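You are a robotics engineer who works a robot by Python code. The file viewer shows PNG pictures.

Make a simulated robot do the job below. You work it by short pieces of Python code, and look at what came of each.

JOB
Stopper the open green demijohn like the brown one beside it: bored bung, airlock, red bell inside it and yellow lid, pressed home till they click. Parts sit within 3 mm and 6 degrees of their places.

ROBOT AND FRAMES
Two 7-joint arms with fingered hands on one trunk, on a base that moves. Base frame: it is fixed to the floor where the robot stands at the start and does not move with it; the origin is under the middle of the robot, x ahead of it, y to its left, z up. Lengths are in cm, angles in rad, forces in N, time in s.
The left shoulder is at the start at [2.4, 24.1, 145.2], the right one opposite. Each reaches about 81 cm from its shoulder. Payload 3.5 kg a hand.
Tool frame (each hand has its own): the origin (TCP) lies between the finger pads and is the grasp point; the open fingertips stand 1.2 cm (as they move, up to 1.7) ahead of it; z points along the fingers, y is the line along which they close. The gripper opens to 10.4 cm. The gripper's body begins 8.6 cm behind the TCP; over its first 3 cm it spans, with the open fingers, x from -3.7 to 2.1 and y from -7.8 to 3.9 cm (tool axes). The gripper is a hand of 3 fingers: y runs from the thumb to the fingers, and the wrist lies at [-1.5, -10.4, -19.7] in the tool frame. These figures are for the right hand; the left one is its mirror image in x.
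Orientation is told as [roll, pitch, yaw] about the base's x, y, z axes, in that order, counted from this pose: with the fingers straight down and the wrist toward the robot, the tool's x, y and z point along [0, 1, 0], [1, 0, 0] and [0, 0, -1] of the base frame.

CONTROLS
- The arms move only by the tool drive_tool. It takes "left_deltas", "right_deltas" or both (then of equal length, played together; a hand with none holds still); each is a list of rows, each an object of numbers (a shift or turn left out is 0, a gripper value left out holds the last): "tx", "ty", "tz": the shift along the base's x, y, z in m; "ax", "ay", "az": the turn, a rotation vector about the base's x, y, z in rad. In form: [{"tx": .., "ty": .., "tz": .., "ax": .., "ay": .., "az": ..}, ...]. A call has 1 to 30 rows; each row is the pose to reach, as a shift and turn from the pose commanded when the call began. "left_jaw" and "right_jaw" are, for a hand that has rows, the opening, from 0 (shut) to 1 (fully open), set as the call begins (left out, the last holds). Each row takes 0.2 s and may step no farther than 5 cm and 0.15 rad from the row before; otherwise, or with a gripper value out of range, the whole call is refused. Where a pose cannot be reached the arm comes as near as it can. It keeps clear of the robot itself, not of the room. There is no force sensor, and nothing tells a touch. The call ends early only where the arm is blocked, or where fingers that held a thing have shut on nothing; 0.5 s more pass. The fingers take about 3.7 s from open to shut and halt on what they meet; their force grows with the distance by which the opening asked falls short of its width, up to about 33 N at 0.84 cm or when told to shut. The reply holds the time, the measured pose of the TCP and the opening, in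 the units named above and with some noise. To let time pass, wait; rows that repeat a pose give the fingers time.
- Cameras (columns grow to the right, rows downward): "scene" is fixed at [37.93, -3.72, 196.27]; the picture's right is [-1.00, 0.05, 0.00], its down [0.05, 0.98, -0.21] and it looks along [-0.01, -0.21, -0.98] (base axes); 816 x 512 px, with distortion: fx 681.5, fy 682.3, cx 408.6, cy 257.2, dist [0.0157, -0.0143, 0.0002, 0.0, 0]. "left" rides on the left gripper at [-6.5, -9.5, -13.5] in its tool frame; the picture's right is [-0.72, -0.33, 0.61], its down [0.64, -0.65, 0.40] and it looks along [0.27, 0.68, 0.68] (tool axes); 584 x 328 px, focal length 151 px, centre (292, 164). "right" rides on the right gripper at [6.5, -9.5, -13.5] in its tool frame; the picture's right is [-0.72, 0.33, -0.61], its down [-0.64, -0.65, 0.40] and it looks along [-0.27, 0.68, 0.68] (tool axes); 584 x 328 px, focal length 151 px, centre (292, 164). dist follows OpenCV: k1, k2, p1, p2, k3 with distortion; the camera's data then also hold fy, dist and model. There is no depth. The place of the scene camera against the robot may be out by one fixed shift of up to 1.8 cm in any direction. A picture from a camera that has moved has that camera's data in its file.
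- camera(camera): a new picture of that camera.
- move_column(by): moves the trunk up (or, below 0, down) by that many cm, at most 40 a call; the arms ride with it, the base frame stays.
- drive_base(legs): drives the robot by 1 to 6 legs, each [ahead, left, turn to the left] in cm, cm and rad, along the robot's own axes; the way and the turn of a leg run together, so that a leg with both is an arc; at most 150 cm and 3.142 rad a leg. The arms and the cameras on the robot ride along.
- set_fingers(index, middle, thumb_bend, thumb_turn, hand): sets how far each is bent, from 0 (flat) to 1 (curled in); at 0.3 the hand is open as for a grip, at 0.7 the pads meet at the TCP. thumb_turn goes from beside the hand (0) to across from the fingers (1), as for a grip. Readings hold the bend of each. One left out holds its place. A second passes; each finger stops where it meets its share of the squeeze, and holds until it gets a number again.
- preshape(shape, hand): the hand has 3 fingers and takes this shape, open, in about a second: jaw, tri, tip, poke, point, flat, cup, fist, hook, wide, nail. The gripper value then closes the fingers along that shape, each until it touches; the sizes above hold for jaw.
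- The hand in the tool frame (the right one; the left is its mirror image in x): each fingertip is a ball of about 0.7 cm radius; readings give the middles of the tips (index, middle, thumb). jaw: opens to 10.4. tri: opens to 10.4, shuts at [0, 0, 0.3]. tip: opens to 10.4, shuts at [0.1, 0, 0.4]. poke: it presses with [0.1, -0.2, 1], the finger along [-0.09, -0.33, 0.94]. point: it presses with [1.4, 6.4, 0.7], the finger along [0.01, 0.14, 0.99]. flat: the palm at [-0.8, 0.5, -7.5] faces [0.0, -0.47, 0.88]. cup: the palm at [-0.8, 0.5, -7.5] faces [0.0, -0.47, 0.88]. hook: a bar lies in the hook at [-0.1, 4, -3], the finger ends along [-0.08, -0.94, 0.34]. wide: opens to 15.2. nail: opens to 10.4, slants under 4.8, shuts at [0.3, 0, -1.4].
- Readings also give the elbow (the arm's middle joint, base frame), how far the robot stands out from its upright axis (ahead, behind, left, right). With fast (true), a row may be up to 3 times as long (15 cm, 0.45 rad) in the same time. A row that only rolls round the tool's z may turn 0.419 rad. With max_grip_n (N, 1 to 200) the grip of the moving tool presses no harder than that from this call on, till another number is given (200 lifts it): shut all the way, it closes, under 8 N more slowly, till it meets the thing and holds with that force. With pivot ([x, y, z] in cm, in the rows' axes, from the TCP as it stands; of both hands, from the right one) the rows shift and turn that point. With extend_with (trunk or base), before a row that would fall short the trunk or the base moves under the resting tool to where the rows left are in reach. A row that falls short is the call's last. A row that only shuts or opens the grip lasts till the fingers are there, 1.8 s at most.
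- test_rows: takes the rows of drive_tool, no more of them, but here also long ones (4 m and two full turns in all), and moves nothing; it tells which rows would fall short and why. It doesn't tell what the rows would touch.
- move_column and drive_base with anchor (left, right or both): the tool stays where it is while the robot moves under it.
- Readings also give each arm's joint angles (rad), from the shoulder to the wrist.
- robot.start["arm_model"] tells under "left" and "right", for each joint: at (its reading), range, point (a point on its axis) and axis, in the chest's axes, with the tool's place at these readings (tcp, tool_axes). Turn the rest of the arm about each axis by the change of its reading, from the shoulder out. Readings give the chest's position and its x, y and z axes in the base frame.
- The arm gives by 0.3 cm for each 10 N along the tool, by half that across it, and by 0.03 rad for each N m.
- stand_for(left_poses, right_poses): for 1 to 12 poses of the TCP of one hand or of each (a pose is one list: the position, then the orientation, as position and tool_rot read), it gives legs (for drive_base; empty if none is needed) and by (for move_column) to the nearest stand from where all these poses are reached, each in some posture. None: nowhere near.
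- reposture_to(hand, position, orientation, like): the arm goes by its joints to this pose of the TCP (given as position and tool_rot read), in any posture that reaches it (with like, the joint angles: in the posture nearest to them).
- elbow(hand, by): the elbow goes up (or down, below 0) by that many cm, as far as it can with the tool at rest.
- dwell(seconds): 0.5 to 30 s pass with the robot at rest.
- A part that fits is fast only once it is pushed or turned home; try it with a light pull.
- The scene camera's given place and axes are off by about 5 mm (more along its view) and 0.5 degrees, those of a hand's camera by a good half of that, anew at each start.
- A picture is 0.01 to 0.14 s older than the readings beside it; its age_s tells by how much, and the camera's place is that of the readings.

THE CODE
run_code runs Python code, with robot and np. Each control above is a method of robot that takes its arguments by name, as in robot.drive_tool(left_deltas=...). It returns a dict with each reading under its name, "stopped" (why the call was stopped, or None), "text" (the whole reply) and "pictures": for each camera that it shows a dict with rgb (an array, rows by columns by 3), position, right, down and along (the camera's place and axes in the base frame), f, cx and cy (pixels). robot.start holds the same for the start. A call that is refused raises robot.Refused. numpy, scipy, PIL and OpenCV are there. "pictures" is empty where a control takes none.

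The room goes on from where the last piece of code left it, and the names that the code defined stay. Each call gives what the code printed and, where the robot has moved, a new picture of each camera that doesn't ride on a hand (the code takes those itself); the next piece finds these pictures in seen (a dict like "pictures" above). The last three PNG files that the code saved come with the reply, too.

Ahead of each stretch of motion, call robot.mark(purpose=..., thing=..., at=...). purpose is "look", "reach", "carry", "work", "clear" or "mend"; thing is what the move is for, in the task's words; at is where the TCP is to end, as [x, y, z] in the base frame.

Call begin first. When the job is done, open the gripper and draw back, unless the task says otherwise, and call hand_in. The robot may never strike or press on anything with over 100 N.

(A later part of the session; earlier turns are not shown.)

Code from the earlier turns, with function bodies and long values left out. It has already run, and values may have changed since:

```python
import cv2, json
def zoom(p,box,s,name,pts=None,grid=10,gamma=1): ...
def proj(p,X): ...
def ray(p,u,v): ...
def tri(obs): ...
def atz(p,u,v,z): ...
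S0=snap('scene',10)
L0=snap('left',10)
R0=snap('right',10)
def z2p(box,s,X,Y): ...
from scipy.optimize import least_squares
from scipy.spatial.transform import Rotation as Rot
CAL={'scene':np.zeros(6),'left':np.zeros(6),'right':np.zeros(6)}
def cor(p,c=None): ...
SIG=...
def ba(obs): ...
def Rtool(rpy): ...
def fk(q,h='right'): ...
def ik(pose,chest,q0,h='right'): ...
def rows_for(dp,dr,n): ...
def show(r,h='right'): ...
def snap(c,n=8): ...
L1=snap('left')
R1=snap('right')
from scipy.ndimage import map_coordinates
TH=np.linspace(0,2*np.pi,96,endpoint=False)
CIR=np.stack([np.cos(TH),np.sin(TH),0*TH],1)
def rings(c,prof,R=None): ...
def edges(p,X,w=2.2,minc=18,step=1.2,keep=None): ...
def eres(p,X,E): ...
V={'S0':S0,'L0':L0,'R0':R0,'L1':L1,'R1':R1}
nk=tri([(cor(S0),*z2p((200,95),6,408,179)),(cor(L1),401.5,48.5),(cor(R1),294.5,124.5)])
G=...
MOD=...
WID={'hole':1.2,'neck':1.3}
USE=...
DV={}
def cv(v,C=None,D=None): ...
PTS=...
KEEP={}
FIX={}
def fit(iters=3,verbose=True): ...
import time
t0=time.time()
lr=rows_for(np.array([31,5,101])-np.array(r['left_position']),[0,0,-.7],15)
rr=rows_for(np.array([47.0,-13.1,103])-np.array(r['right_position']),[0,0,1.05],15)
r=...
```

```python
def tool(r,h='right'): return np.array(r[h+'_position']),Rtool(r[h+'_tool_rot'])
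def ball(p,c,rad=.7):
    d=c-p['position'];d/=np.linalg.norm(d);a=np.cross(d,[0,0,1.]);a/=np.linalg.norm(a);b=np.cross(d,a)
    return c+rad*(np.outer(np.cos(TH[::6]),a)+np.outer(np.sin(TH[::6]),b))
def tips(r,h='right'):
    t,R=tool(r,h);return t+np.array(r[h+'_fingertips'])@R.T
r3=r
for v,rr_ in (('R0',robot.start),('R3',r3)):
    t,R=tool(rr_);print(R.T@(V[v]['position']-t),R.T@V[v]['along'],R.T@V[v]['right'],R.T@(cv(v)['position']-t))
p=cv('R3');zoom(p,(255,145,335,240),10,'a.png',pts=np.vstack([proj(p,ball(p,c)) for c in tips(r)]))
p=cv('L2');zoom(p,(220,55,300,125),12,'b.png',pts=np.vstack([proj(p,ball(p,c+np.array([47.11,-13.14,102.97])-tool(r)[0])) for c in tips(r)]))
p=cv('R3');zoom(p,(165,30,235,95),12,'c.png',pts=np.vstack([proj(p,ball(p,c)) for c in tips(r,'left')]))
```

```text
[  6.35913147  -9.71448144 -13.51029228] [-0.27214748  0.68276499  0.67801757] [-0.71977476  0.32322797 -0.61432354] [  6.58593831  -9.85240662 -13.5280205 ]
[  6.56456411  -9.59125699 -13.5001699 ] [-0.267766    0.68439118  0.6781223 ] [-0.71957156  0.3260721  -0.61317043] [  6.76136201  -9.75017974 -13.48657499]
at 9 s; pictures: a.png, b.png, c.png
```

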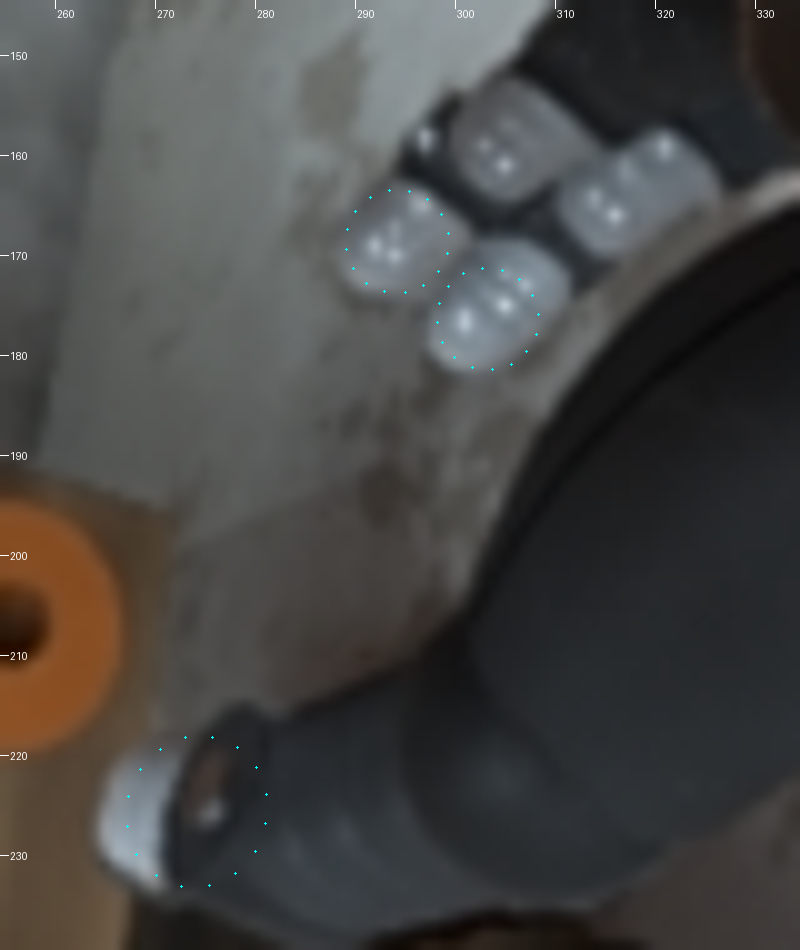

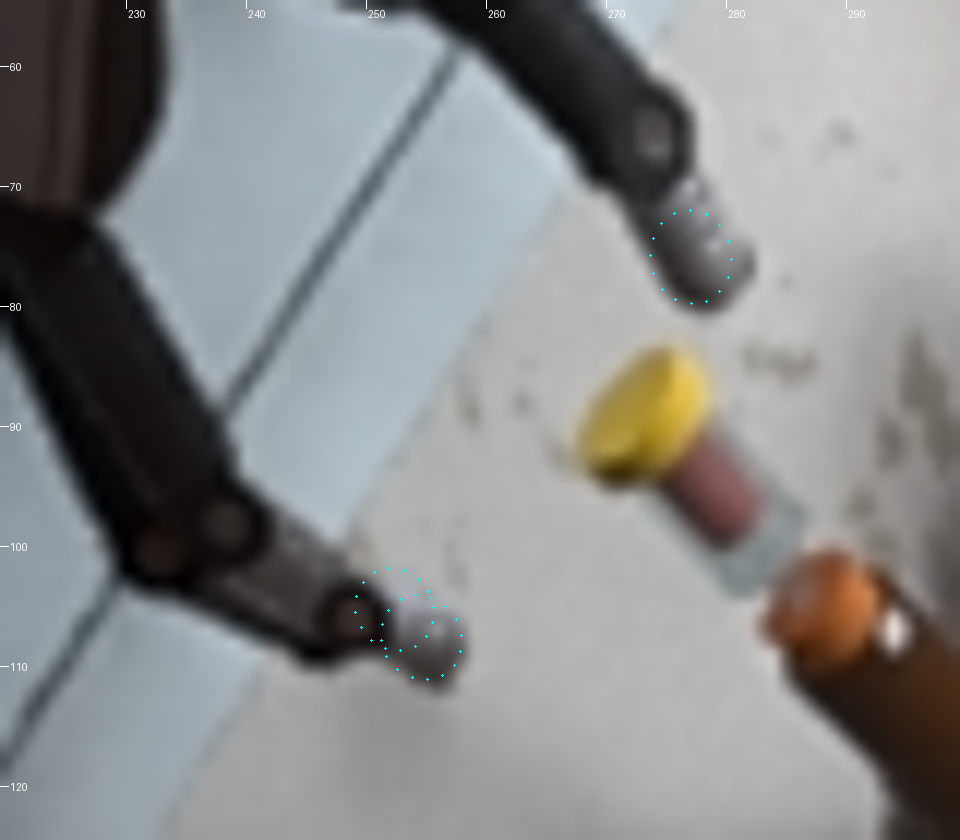

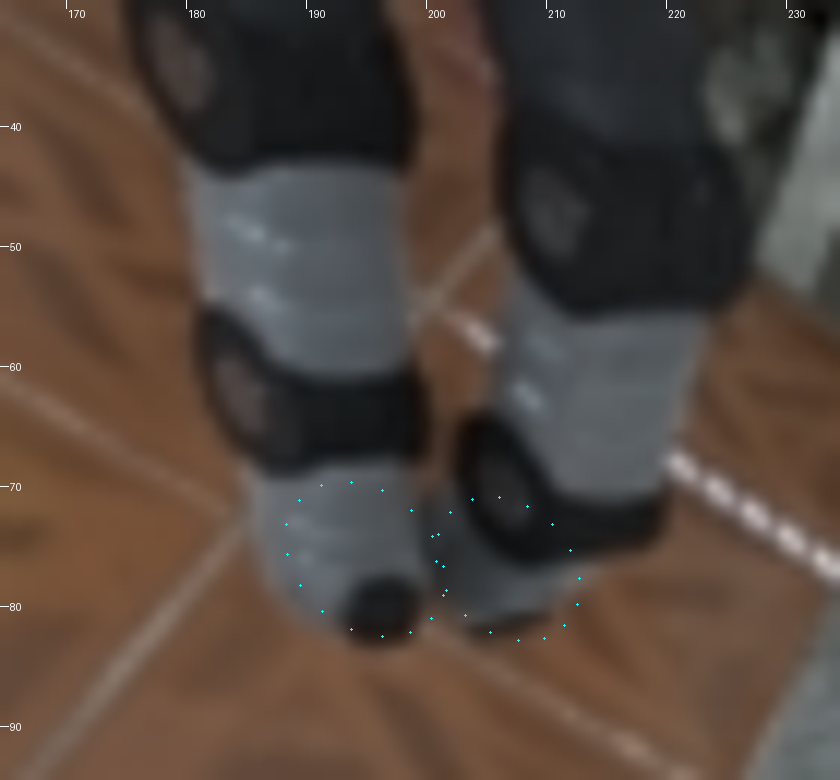

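```python
G.update(ax=43.65,ay=-28.15,az=80.6,ar=1.8,ah=6.0,obz=86.4,onz=84.8)
MOD['air']=lambda g:rings([g['ax'],g['ay'],g['az']],[(g['ar'],0),(g['ar'],-g['ah'])])
MOD['obung']=lambda g:rings([g['ox'],g['oy'],0],[(g['br'],g['obz']),(g['br']-(g['obz']-g['onz'])*(g['br']-g['br0'])/g['bh'],g['onz'])])
for v in ['L0','R0','L1','R1','R2','L2','L3']:USE[v].append('air')
for v in ['L0','R0','R1','R2','R3']:USE[v].append('obung')
fit(4)
def stack(g):return rings([g['ox'],g['oy'],0],[(g['br'],g['obz']),(2.3,84.8),(1.8,88.0),(1.14,89.2),(g['lr'],g['olz']),(g['lr'],g['olz']-g['lh'])])
zoom(cv('R2'),(280,265,355,320),14,'a.png',pts=proj(cv('R2'),stack(G))[::3])
zoom(cv('R0'),(275,40,335,100),16,'b.png',pts=proj(cv('R0'),stack(G))[::4])
X=np.vstack([MOD['air'](G),rings([G['ax'],G['ay'],0],[(1.25,G['zs']),(1.25,G['zs']+2.8),(.55,78.8)])])
zoom(cv('L3'),(285,25,345,90),16,'c.png',pts=proj(cv('L3'),X)[::4],gamma=.7)
```

```text
zs=70.80±0.25, bx=46.83±0.08, by=-13.08±0.08, bh=3.59±0.03, br=1.91±0.01, br0=1.44±0.01, sx=42.63±0.09, sy=-35.62±0.09, lx=44.93±0.08, ly=-21.44±0.08, lh=1.12±0.02, lr=2.15±0.01, rx=40.46±0.11, ry=-51.17±0.10, rh=3.53±0.05, rr=1.14±0.01, ox=62.68±0.11, oy=-27.14±0.11, olz=94.28±0.24, obz=86.23±0.24, nx=58.20±0.13, ny=-51.79±0.12, nz=84.86±0.25, nr=1.77±0.01, hr=0.59±0.01, sh20=63.02±0.16, sh21=-56.59±0.17, sh22=96.67±0.28, sh2b0=64.47±0.16, sh2b1=-51.84±0.14, sh2b2=96.53±0.26, sh10=78.76±0.17, sh11=1.36±0.16, sh12=96.43±0.31, ax=43.74±0.08, ay=-28.18±0.08, az=80.56±0.24, ar=1.78±0.01, ah=6.20±0.06, onz=84.60±0.24
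scene [ 0.583  -0.0897  1.336  -0.0018  0.0077  0.0022]
left [ 0.047   0.0219 -0.2888  0.0011 -0.0008 -0.0044]
right [-0.1401 -0.0248 -0.182   0.0019 -0.0033 -0.0008]
S0/bung n58 0.10±0.22; S0/hole n18 -0.05±0.19; S0/solid n53 -0.11±0.46; S0/lid n56 -0.02±0.36; S0/bell n42 0.05±0.22; S0/olid n69 -0.07±0.43; S0/neck n46 -0.01±0.19; L0/bung n41 0.07±0.47; L0/solid n61 0.10±0.52; L0/lid n39 -0.03±0.43; L0/bell n72 0.08±0.29; L0/olid n47 -0.07±0.15; L0/air n59 0.08±0.49; L0/obung n39 0.02±0.51; R0/bung n53 -0.13±0.18; R0/solid n44 0.01±0.51; R0/lid n46 0.03±0.30; R0/olid n42 -0.10±0.17; R0/air n61 -0.13±0.41; R0/obung n35 -0.11±0.50; L1/bung n41 0.03±0.17; L1/solid n54 -0.02±0.38; L1/lid n45 0.01±0.22; L1/bell n59 -0.02±0.19; L1/olid n45 -0.06±0.17; L1/neck n42 0.04±0.36; L1/air n54 0.09±0.34; R1/bung n102 -0.12±0.14; R1/hole n24 0.09±0.13; R1/solid n65 0.02±0.10; R1/lid n80 0.09±0.30; R1/bell n40 -0.08±0.21; R1/neck n31 0.13±0.26; R1/air n99 -0.22±0.49; R1/obung n55 -0.10±0.43; R2/bung n46 0.10±0.13; R2/hole n14 -0.13±0.07; R2/lid n54 0.27±0.21; R2/olid n74 -0.07±0.23; R2/air n55 0.00±0.35; R2/obung n52 0.15±0.61; R3/bung n71 -0.03±0.19; R3/hole n20 0.04±0.08; R3/lid n97 0.06±0.48; R3/obung n63 0.00±0.36; L3/bung n48 0.13±0.29; L3/lid n41 0.01±0.31; L3/solid n50 0.18±0.24; L3/air n57 0.12±0.34; L2/bung n35 0.19±0.35; L2/lid n28 -0.05±0.50; L2/solid n35 0.17±0.48; L2/bell n29 -0.06±0.41; L2/air n43 0.17±0.41
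at 9 s; pictures: a.png, b.png, c.png
```

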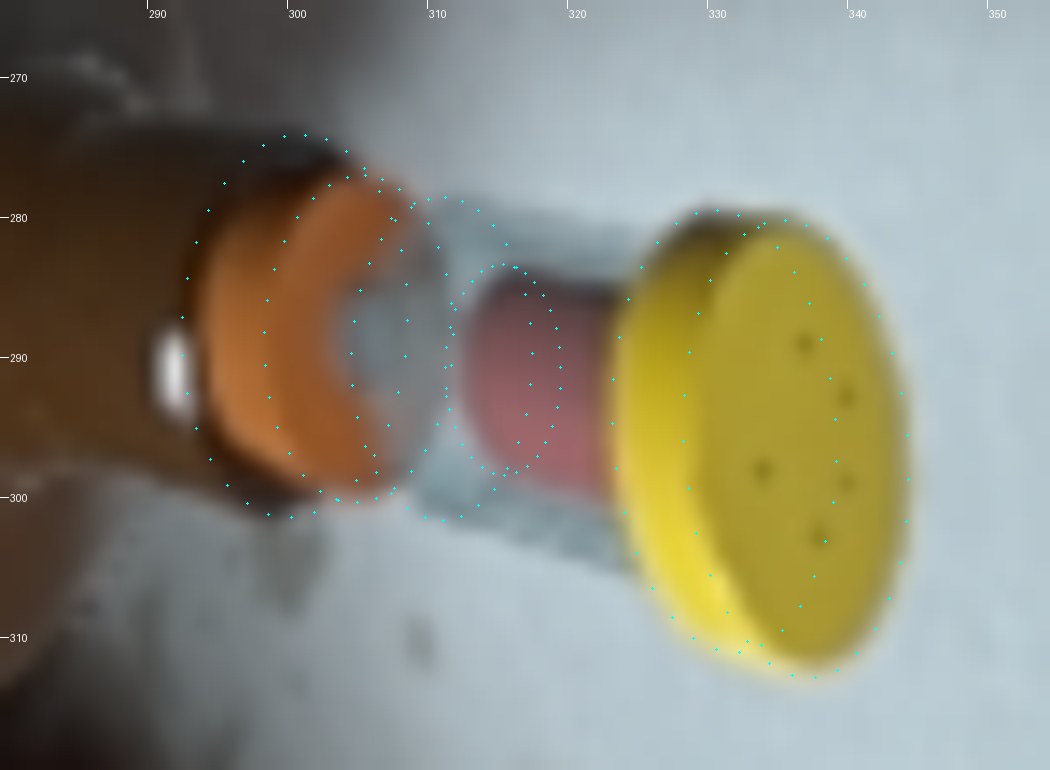

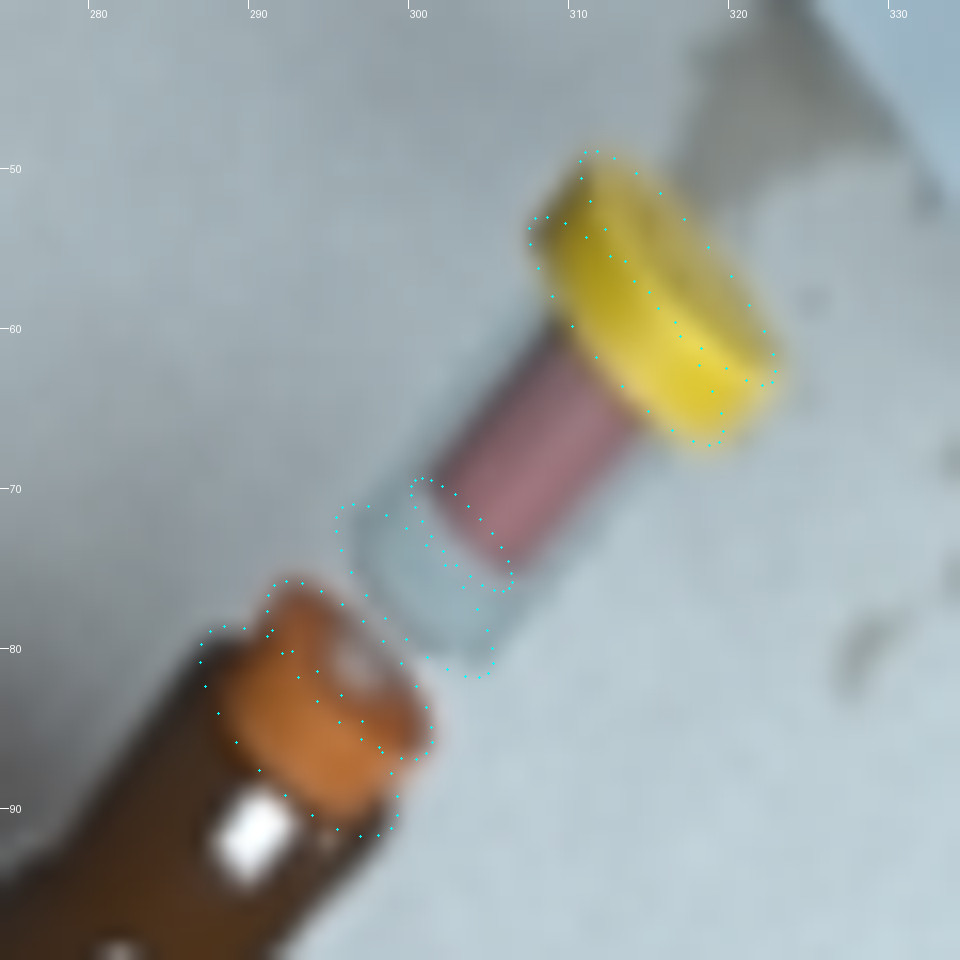

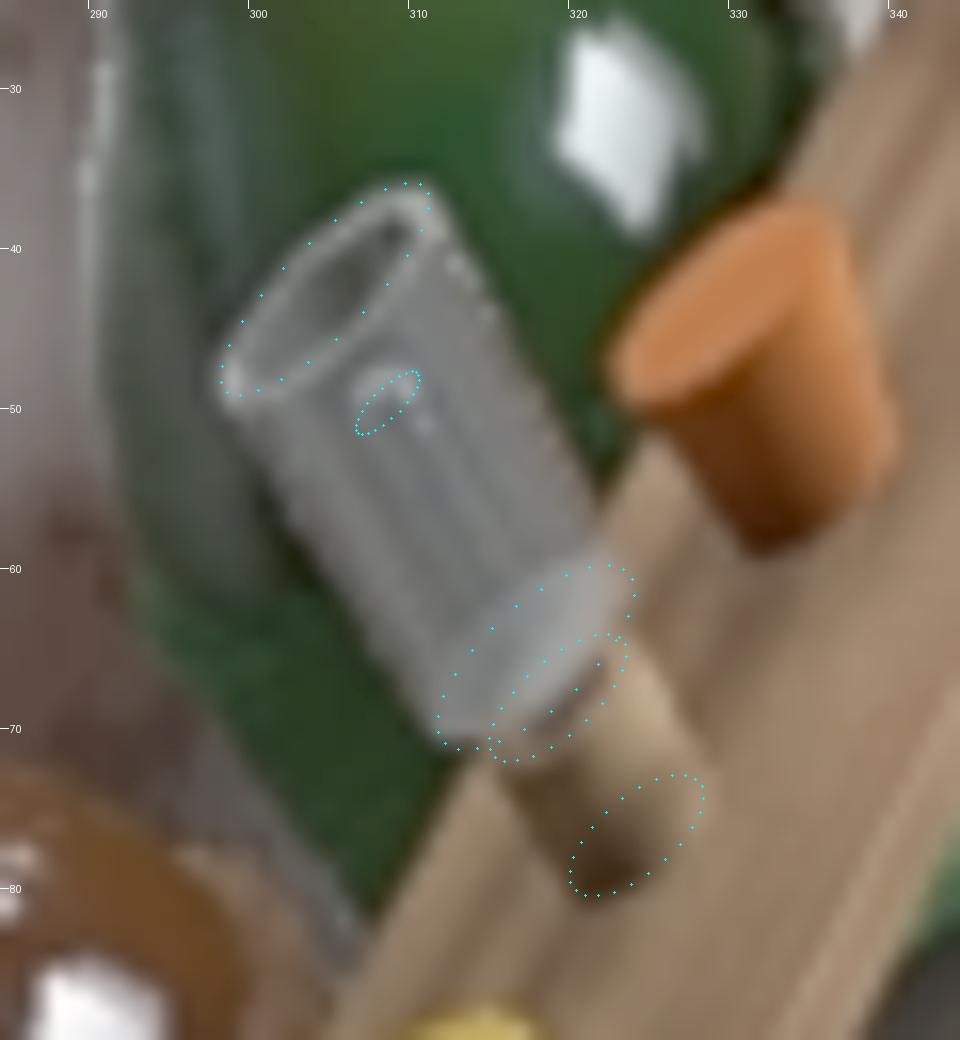

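```python
SAMP=[]
def Mcam(p):
    M=np.stack([p['right'],p['down'],p['along']],1);U,_,Vt=np.linalg.svd(M);return U@Vt
def addsamp(p,t,R):SAMP.append((R.T@(p['position']-t),R.T@Mcam(p)))
addsamp(R0,*tool(robot.start));addsamp(R1,np.array([36.41,-53.85,91.58]),Rtool([.001,-.001,-.002]));addsamp(V['R2'],np.array([47.11,-13.14,102.97]),Rtool([-.003,.002,1.047]));addsamp(V['R3'],*tool(r))
print([s[0].round(2) for s in SAMP])
def toolc(p):
    A=Rot.from_matrix([s[1] for s in SAMP]).mean().as_matrix();R=Mcam(p)@A.T
    return p['position']-R@np.mean([s[0] for s in SAMP],0),R
def rpy(R):return Rot.from_matrix(R@Rtool([0,0,0]).T).as_euler('xyz')
for v in ['R0','R1','R2','R3']:t,R=toolc(V[v]);print(t.round(2),rpy(R).round(4))
CMD={'t':toolc(V['R3'])[0],'R':toolc(V['R3'])[1]}
from scipy.interpolate import CubicSpline
def plan(t,R=None,via=(),n=None,speed=2.6):
    P=np.array([CMD['t']]+list(via)+[t],float);R=CMD['R'] if R is None else R
    if len(P)>2:
        for _ in range(5): P=np.vstack([P[:1],np.stack([.75*P[:-1]+.25*P[1:],.25*P[:-1]+.75*P[1:]],1).reshape(-1,3),P[-1:]])
    L=np.r_[0,np.cumsum(np.linalg.norm(np.diff(P,axis=0),axis=1))]+1e-9*np.arange(len(P));dr=Rot.from_matrix(R@CMD['R'].T).as_rotvec()
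    if n is None:n=int(min(30,max(3,np.ceil(L[-1]/speed)+1,np.ceil(np.linalg.norm(dr)/.085))))
    s=np.arange(1,n+1)/n;s=s*s*(3-2*s);Q=np.stack([np.interp(s*L[-1],L,P[:,i]) for i in range(3)],1);D=(Q-CMD['t'])/100
    return [dict(tx=float(d[0]),ty=float(d[1]),tz=float(d[2]),ax=float(dr[0]*k),ay=float(dr[1]*k),az=float(dr[2]*k)) for d,k in zip(D,s)],Q,R
RD={}
def look(name,r):
    V[name]=snap('right');RD[name]=r;addsamp(V[name],*tool(r));t,R=toolc(V[name])
    print(name,'cam-tool',t.round(2),rpy(R).round(4),'cmd',CMD['t'].round(2),rpy(CMD['R']).round(4))
def go(t,R=None,via=(),n=None,speed=2.6,name=None,**kw):
    rows,Q,R=plan(t,R,via,n,speed)
    r=robot.drive_tool(right_deltas=rows,**kw);CMD['t']=np.array(t,float);CMD['R']=R;show(r)
    if r['stopped']:print(r['text'])
    if name:look(name,r)
    return r
RY=Rtool([0,0,1.05])
tg=np.array([G['bx'],G['by'],G['zs']+G['bh']-0.14])-RY@[-.2,.04,0]
robot.mark(purpose='reach',thing='bored bung',at=tg.round(1).tolist())
r=go(tg,RY,speed=1.6,name='R4',right_jaw=0.5)
V['L4']=snap('left')
p=cv('R4');zoom(p,(245,150,335,240),10,'a.png',pts=np.vstack([proj(p,ball(p,c)) for c in tips(r)]+[proj(p,MOD['bung'](G))[::4]]))
p=cv('L4');zoom(p,(240,70,330,150),11,'b.png',pts=np.vstack([proj(p,ball(p,c)) for c in tips(r)]+[proj(p,MOD['bung'](G))[::4]]),gamma=.7)
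```

```text
[array([  6.36,  -9.71, -13.51]), array([  6.29,  -9.62, -13.51]), array([  6.77,  -9.65, -13.47]), array([  6.56,  -9.59, -13.5 ])]
[ 27.41 -36.48  91.55] [-0.0008  0.0004  0.    ]
[ 36.42 -54.08  91.6 ] [-0.0012 -0.     -0.0022]
[ 46.83 -12.99 102.92] [-0.0011  0.0028  1.0487]
[ 46.85 -13.16  83.06] [-0.0019 -0.0002  1.0484]
t 10.9 stopped None pos [47.09, -12.64, 75.54] rot [-0.004, 0.015, 1.045] open 5.42 tips [[0.6, 3.38, 0.38], [-1.05, 3.28, 0.38], [-0.11, -3.74, 0.3]] bend [0.5, 0.5, 0.5, 1.0]
R4 cam-tool [ 46.93 -12.55  75.61] [-0.0062  0.0166  1.0453] cmd [ 46.64 -13.01  74.24] [0.   0.   1.05]
at 11 s; pictures: scene, a.png, b.png
```

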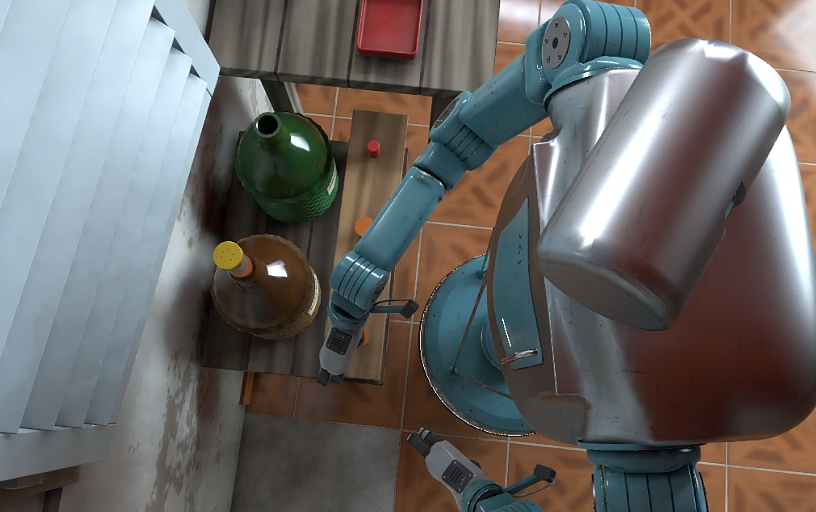

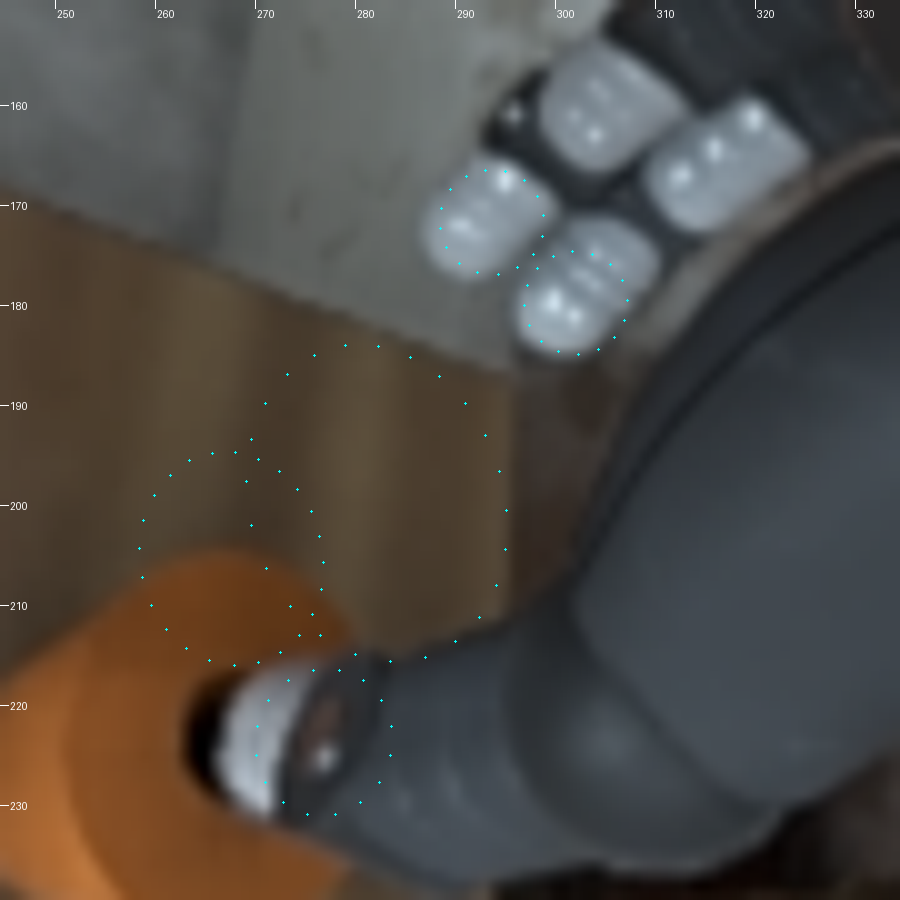

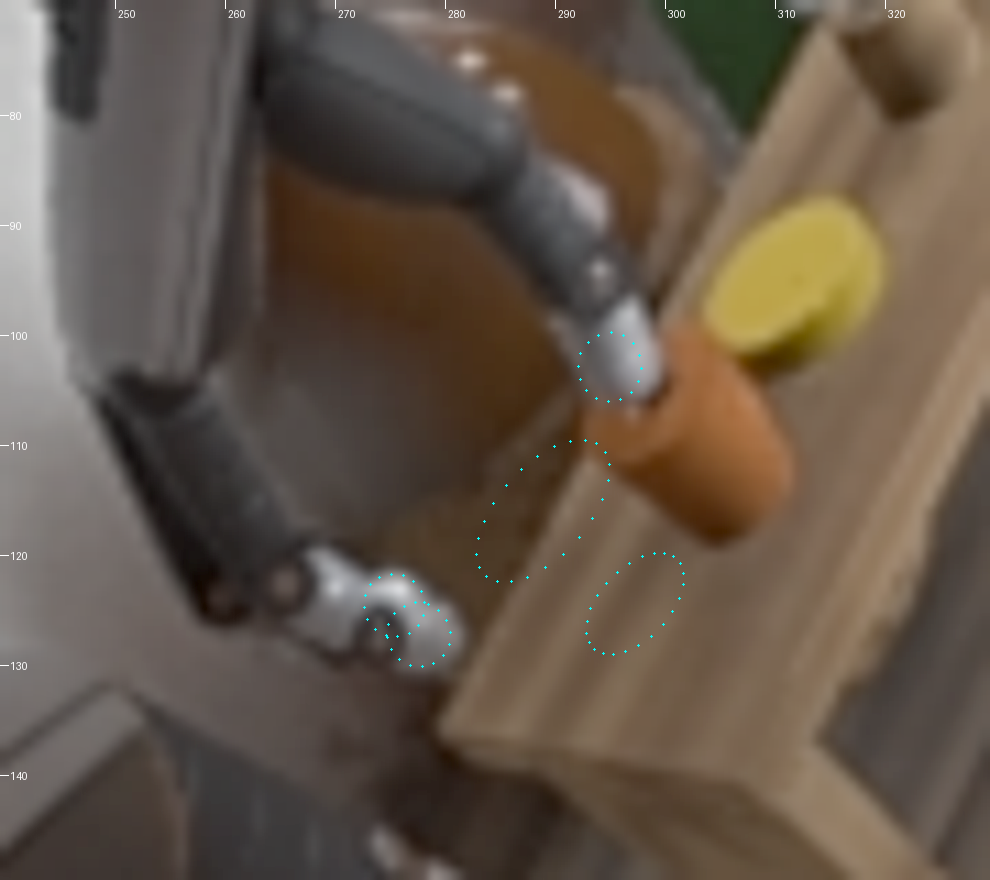

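```python
print(r['text'])
V['S4']=snap('scene')
print(tri([(cv('R4'),267.5,223.5),(cv('L4'),298.3,105)]),atz(cv('R4'),267.5,223.5,74.4))
zoom(V['R4'],(0,0,584,328),2,'a.png',grid=50);zoom(V['L4'],(0,0,584,328),2,'b.png',grid=50)
p=cv('S4');zoom(p,(190,90,450,400),4,'c.png',grid=50,pts=np.vstack([proj(p,MOD[o](G))[::6] for o in ['bung','solid','lid','bell','olid','neck']]))
```

```text
t: 10.9
left_position: [30.76, 5.0, 81.05]
left_tool_rot: [-0.005, 0.002, -0.7]
left_opening: 10.39
left_shape: jaw
left_bend: [0.3, 0.3, 0.3, 0.97]
left_fingertips: [[-0.58, 5.79, 0.24], [1.05, 5.97, 0.4], [0.05, -5.91, 0.29]]
left_joint angles: [-0.188, 1.293, -0.852, 2.382, -0.037, -0.614, 0.806]
left_elbow: [13.68, 35.12, 114.64]
right_position: [47.09, -12.64, 75.54]
right_tool_rot: [-0.004, 0.015, 1.045]
right_opening: 5.42
right_shape: jaw
right_bend: [0.5, 0.5, 0.5, 1.0]
right_fingertips: [[0.6, 3.38, 0.38], [-1.05, 3.28, 0.38], [-0.11, -3.74, 0.3]]
right_joint angles: [0.422, 0.15, -0.955, 1.532, 0.433, -0.984, -0.143]
right_elbow: [25.53, -43.73, 97.13]
right joints allow a turn about the tool's z of: [0.524, -1.571]
trunk travel left (down, up): [-34.6, 40.8]
robot x, y, heading: [9.01, -17.54, -0.001]
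stands out: [43.0, 24.0, 59.5, 33.2]
chest position: [12.25, -17.38, 125.37]
chest axes: [[0.9958, -0.0034, -0.0913], [0.0034, 1.0, 0.0], [0.0913, -0.0003, 0.9958]]
(array([ 44.69402183, -15.81890545,  74.53190795]), [array([ 0.4, -0.2]), array([ 0.2, -0. ])]) [ 44.71862522 -15.82889872  74.4       ]
at 11 s; pictures: a.png, b.png, c.png
```

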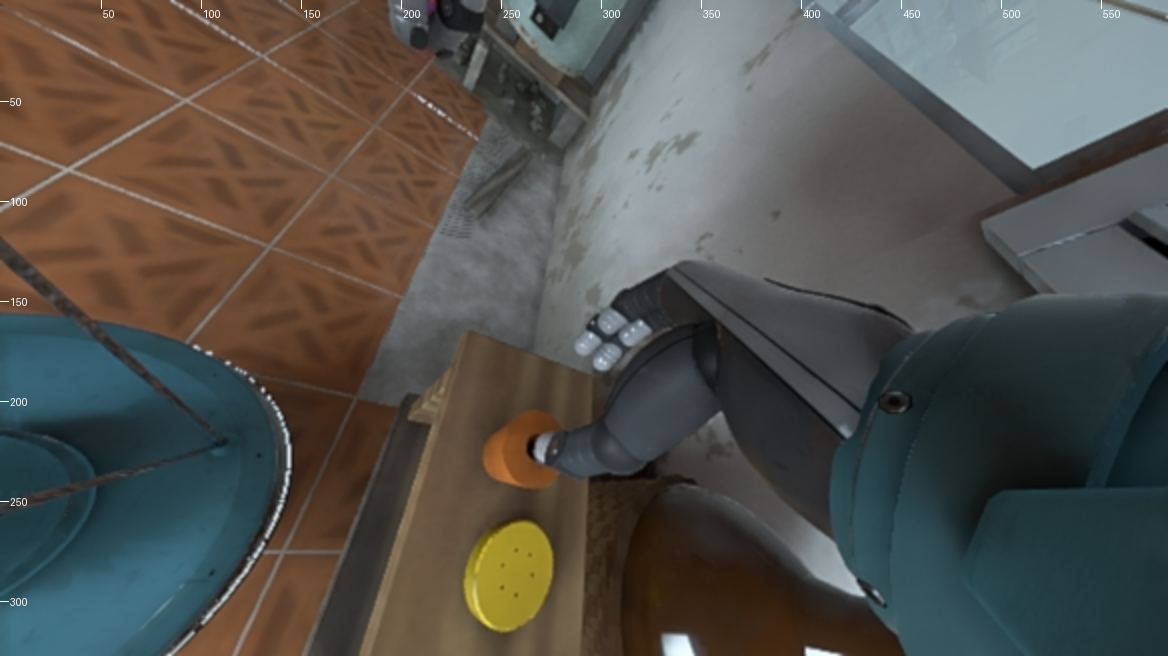

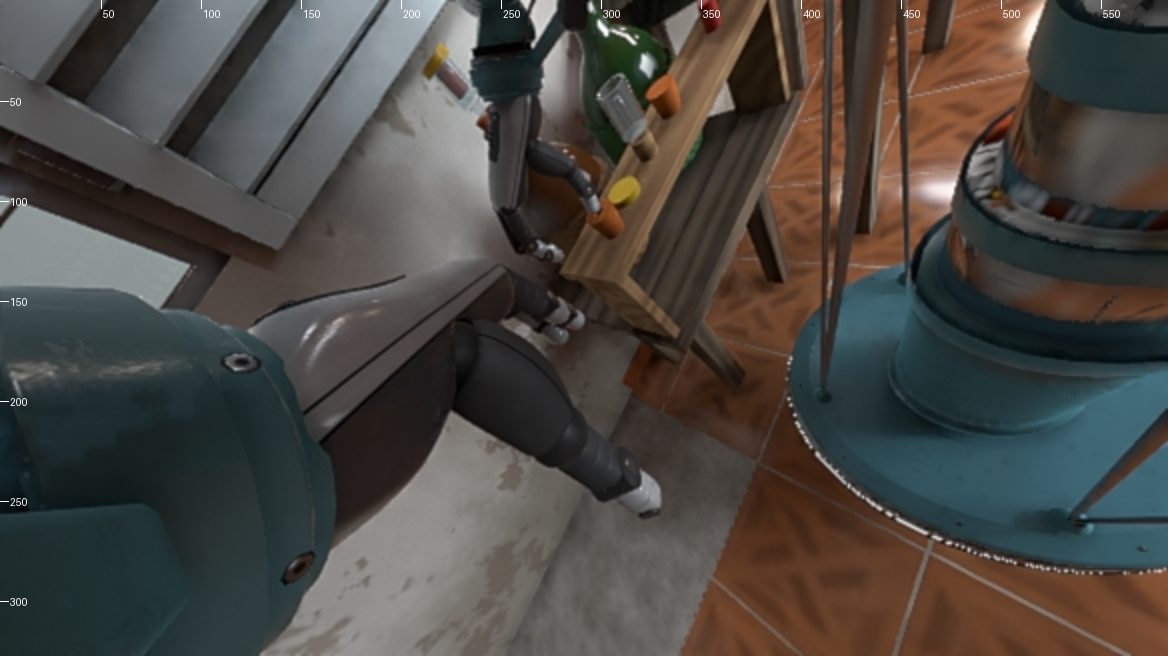

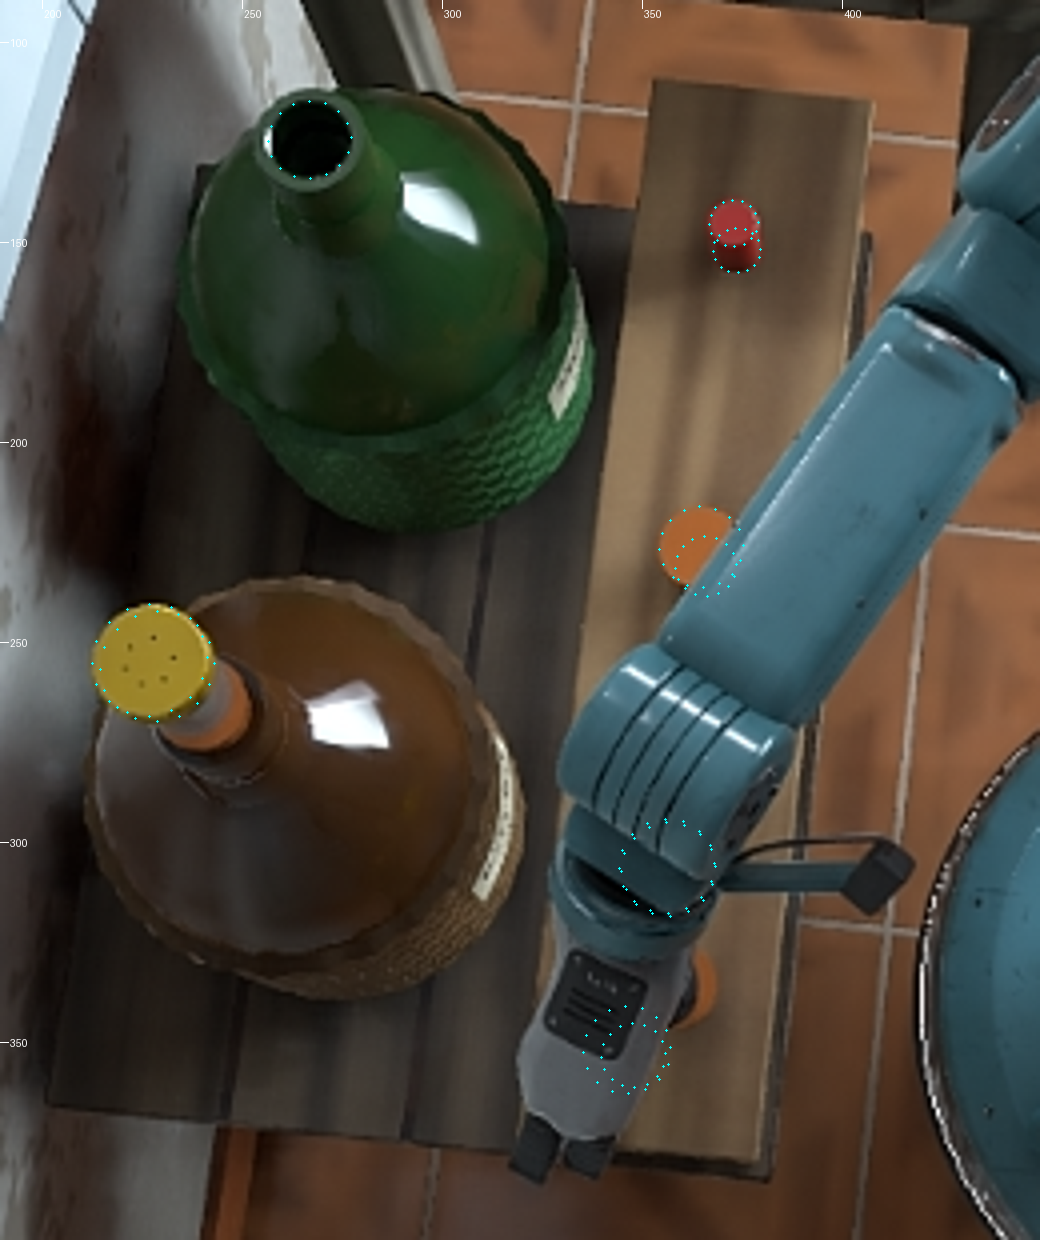

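```python
tg=np.array([44.7,-15.82,G['zs']+G['bh']-0.14])-RY@[-.2,.04,0]
robot.mark(purpose='mend',thing='bored bung',at=tg.round(1).tolist())
r=go(tg+[0,0,4.2],RY,via=[CMD['t']+[0,0,3.2],CMD['t']+[0,0,4.2]],speed=1.2,name='R5',right_jaw=0.58)
V['L5']=snap('left')
G.update(b2x=44.7,b2y=-15.82)
MOD['bung2']=lambda g:rings([g['b2x'],g['b2y'],g['zs']],[(g['br0'],0),(g['br'],g['bh'])])
MOD['hole2']=lambda g:rings([g['b2x'],g['b2y'],g['zs']],[(g['hr'],g['bh'])])
def tipsc(v):
    t,R=toolc(V[v]);return t+np.array(RD[v]['right_fingertips'])@R.T
p=cv('R5');zoom(p,(235,150,335,250),10,'a.png',pts=np.vstack([proj(p,ball(p,c)) for c in tipsc('R5')]+[proj(p,MOD['bung2'](G))[::4]]))
p=cv('L5');zoom(p,(240,60,330,140),11,'b.png',pts=np.vstack([proj(p,ball(p,c)) for c in tipsc('R5')]+[proj(p,MOD['bung2'](G))[::4]]),gamma=.7)
```

```text
t 12.8 stopped None pos [44.6, -15.63, 78.35] rot [-0.002, 0.001, 1.047] open 5.91 tips [[0.62, 3.76, 0.44], [-1.12, 3.65, 0.4], [0.04, -3.87, 0.33]] bend [0.47, 0.47, 0.48, 1.0]
R5 cam-tool [ 44.5  -15.68  78.27] [-0.0012  0.0012  1.0472] cmd [ 44.51 -15.76  78.44] [0.   0.   1.05]
at 13 s; pictures: scene, a.png, b.png
```

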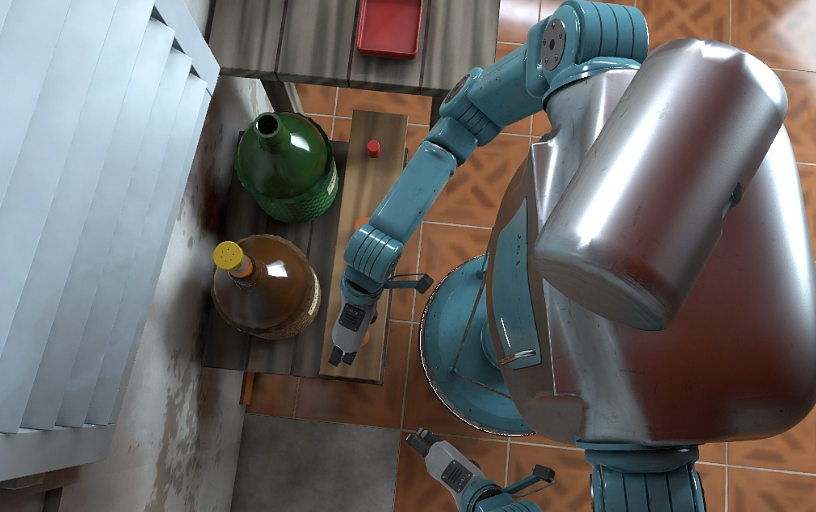

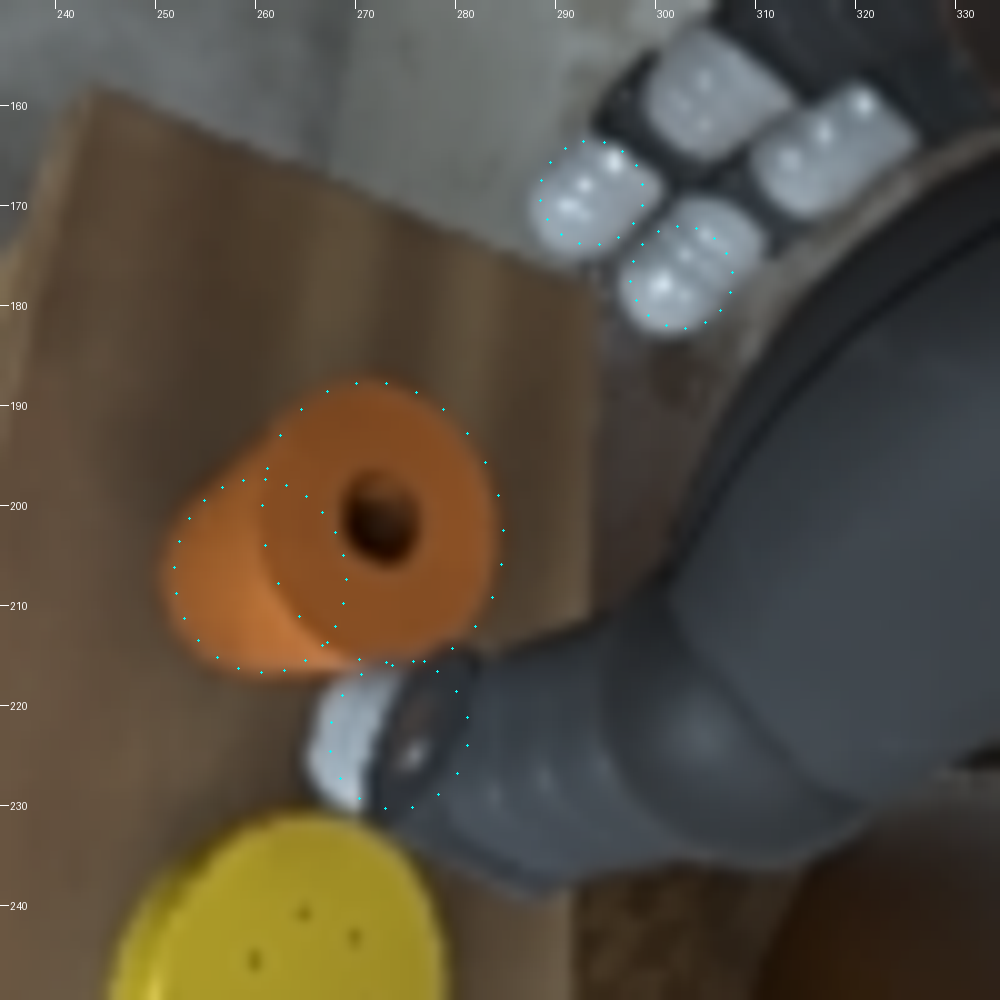

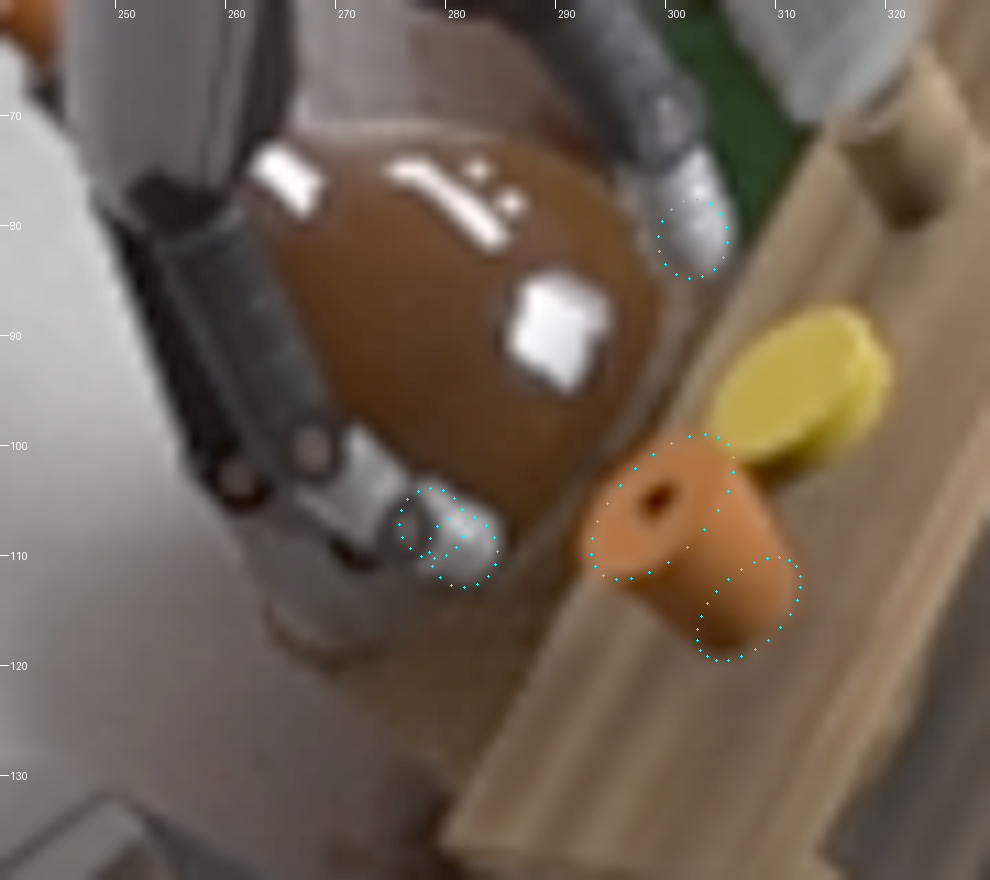

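```python
USE.update({'R5':['bung2','hole2','lid'],'L5':['bung2','lid','air','solid'],'R4':['lid']})
fit(2,verbose=False);print({k:round(G[k],2) for k in ['zs','bh','b2x','b2y','nx','ny','nz']},CAL['right'].round(3),DV['R5'].round(3))
def sync(v):
    t,R=toolc(V[v]);CMD['t']=t;CMD['R']=R
CMD['t']=toolc(V['R5'])[0]
tg=np.array([G['b2x'],G['b2y'],G['zs']+G['bh']-0.2])-RY@[-.17,.04,0]
robot.mark(purpose='reach',thing='bored bung',at=tg.round(1).tolist())
r=go(tg,RY,speed=1.3,name='R6',right_jaw=0.5)
p=cv('R6');E=edges(p,MOD['hole2'](G),w=1.5);print(len(E),eres(p,MOD['hole2'](G),E).round(1))
zoom(p,(235,150,335,250),10,'a.png',pts=np.vstack([proj(p,ball(p,c)) for c in tipsc('R6')]+[proj(p,MOD['bung2'](G))[::4]]))
def grip(jaw,n=1,name=None,**kw):
    r=robot.drive_tool(right_deltas=[{}]*n,right_jaw=jaw,**kw);show(r)
    if name:look(name,r)
    return r
if len(E)>15 and abs(r['right_position'][2]-tg[2])<.35:
    r=grip(0,name='R7',max_grip_n=20)
    V['L7']=snap('left')
    p=cv('R7');zoom(p,(235,150,335,250),10,'b.png',pts=np.vstack([proj(p,ball(p,c)) for c in tipsc('R7')]+[proj(p,MOD['bung2'](G))[::4]]))
    p=cv('L7');zoom(p,(240,70,330,150),11,'c.png',pts=np.vstack([proj(p,ball(p,c)) for c in tipsc('R7')]+[proj(p,MOD['bung2'](G))[::4]]),gamma=.7)
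```

```text
{'zs': np.float64(70.81), 'bh': np.float64(3.6), 'b2x': np.float64(44.64), 'b2y': np.float64(-15.85), 'nx': np.float64(58.16), 'ny': np.float64(-51.78), 'nz': np.float64(84.86)} [-0.15  -0.015 -0.192  0.002 -0.003 -0.   ] [ 0.06   0.001  0.008 -0.     0.001 -0.   ]
t 14.1 stopped None pos [44.5, -15.95, 74.36] rot [0.0, 0.001, 1.047] open 5.21 tips [[0.63, 3.3, 0.39], [-1.14, 3.36, 0.47], [0.02, -3.43, 0.37]] bend [0.5, 0.5, 0.5, 1.0]
R6 cam-tool [ 44.56 -15.85  74.41] [0.0001 0.0012 1.0463] cmd [ 44.47 -15.8   74.21] [0.   0.   1.05]
24 [-0.3 -0.1  0.6  0.5  0.  -0.3 -0.6 -0.7 -0.7 -0.8 -0.9 -0.7 -0.6 -0.7 -0.8 -0.4  0.   0.3  0.2 -0.1 -0.1 -0.2 -0.4 -0.4]
t 15.8 stopped None pos [44.49, -15.95, 74.36] rot [-0.002, 0.001, 1.047] open 2.82 tips [[0.59, 1.98, 0.35], [-1.14, 2.03, 0.37], [-0.05, -2.26, 0.29]] bend [0.6, 0.6, 0.58, 1.0]
R7 cam-tool [ 44.54 -15.87  74.4 ] [-0.0008  0.0012  1.0466] cmd [ 44.47 -15.8   74.21] [0.   0.   1.05]
at 16 s; pictures: scene, a.png, b.png, c.png
```

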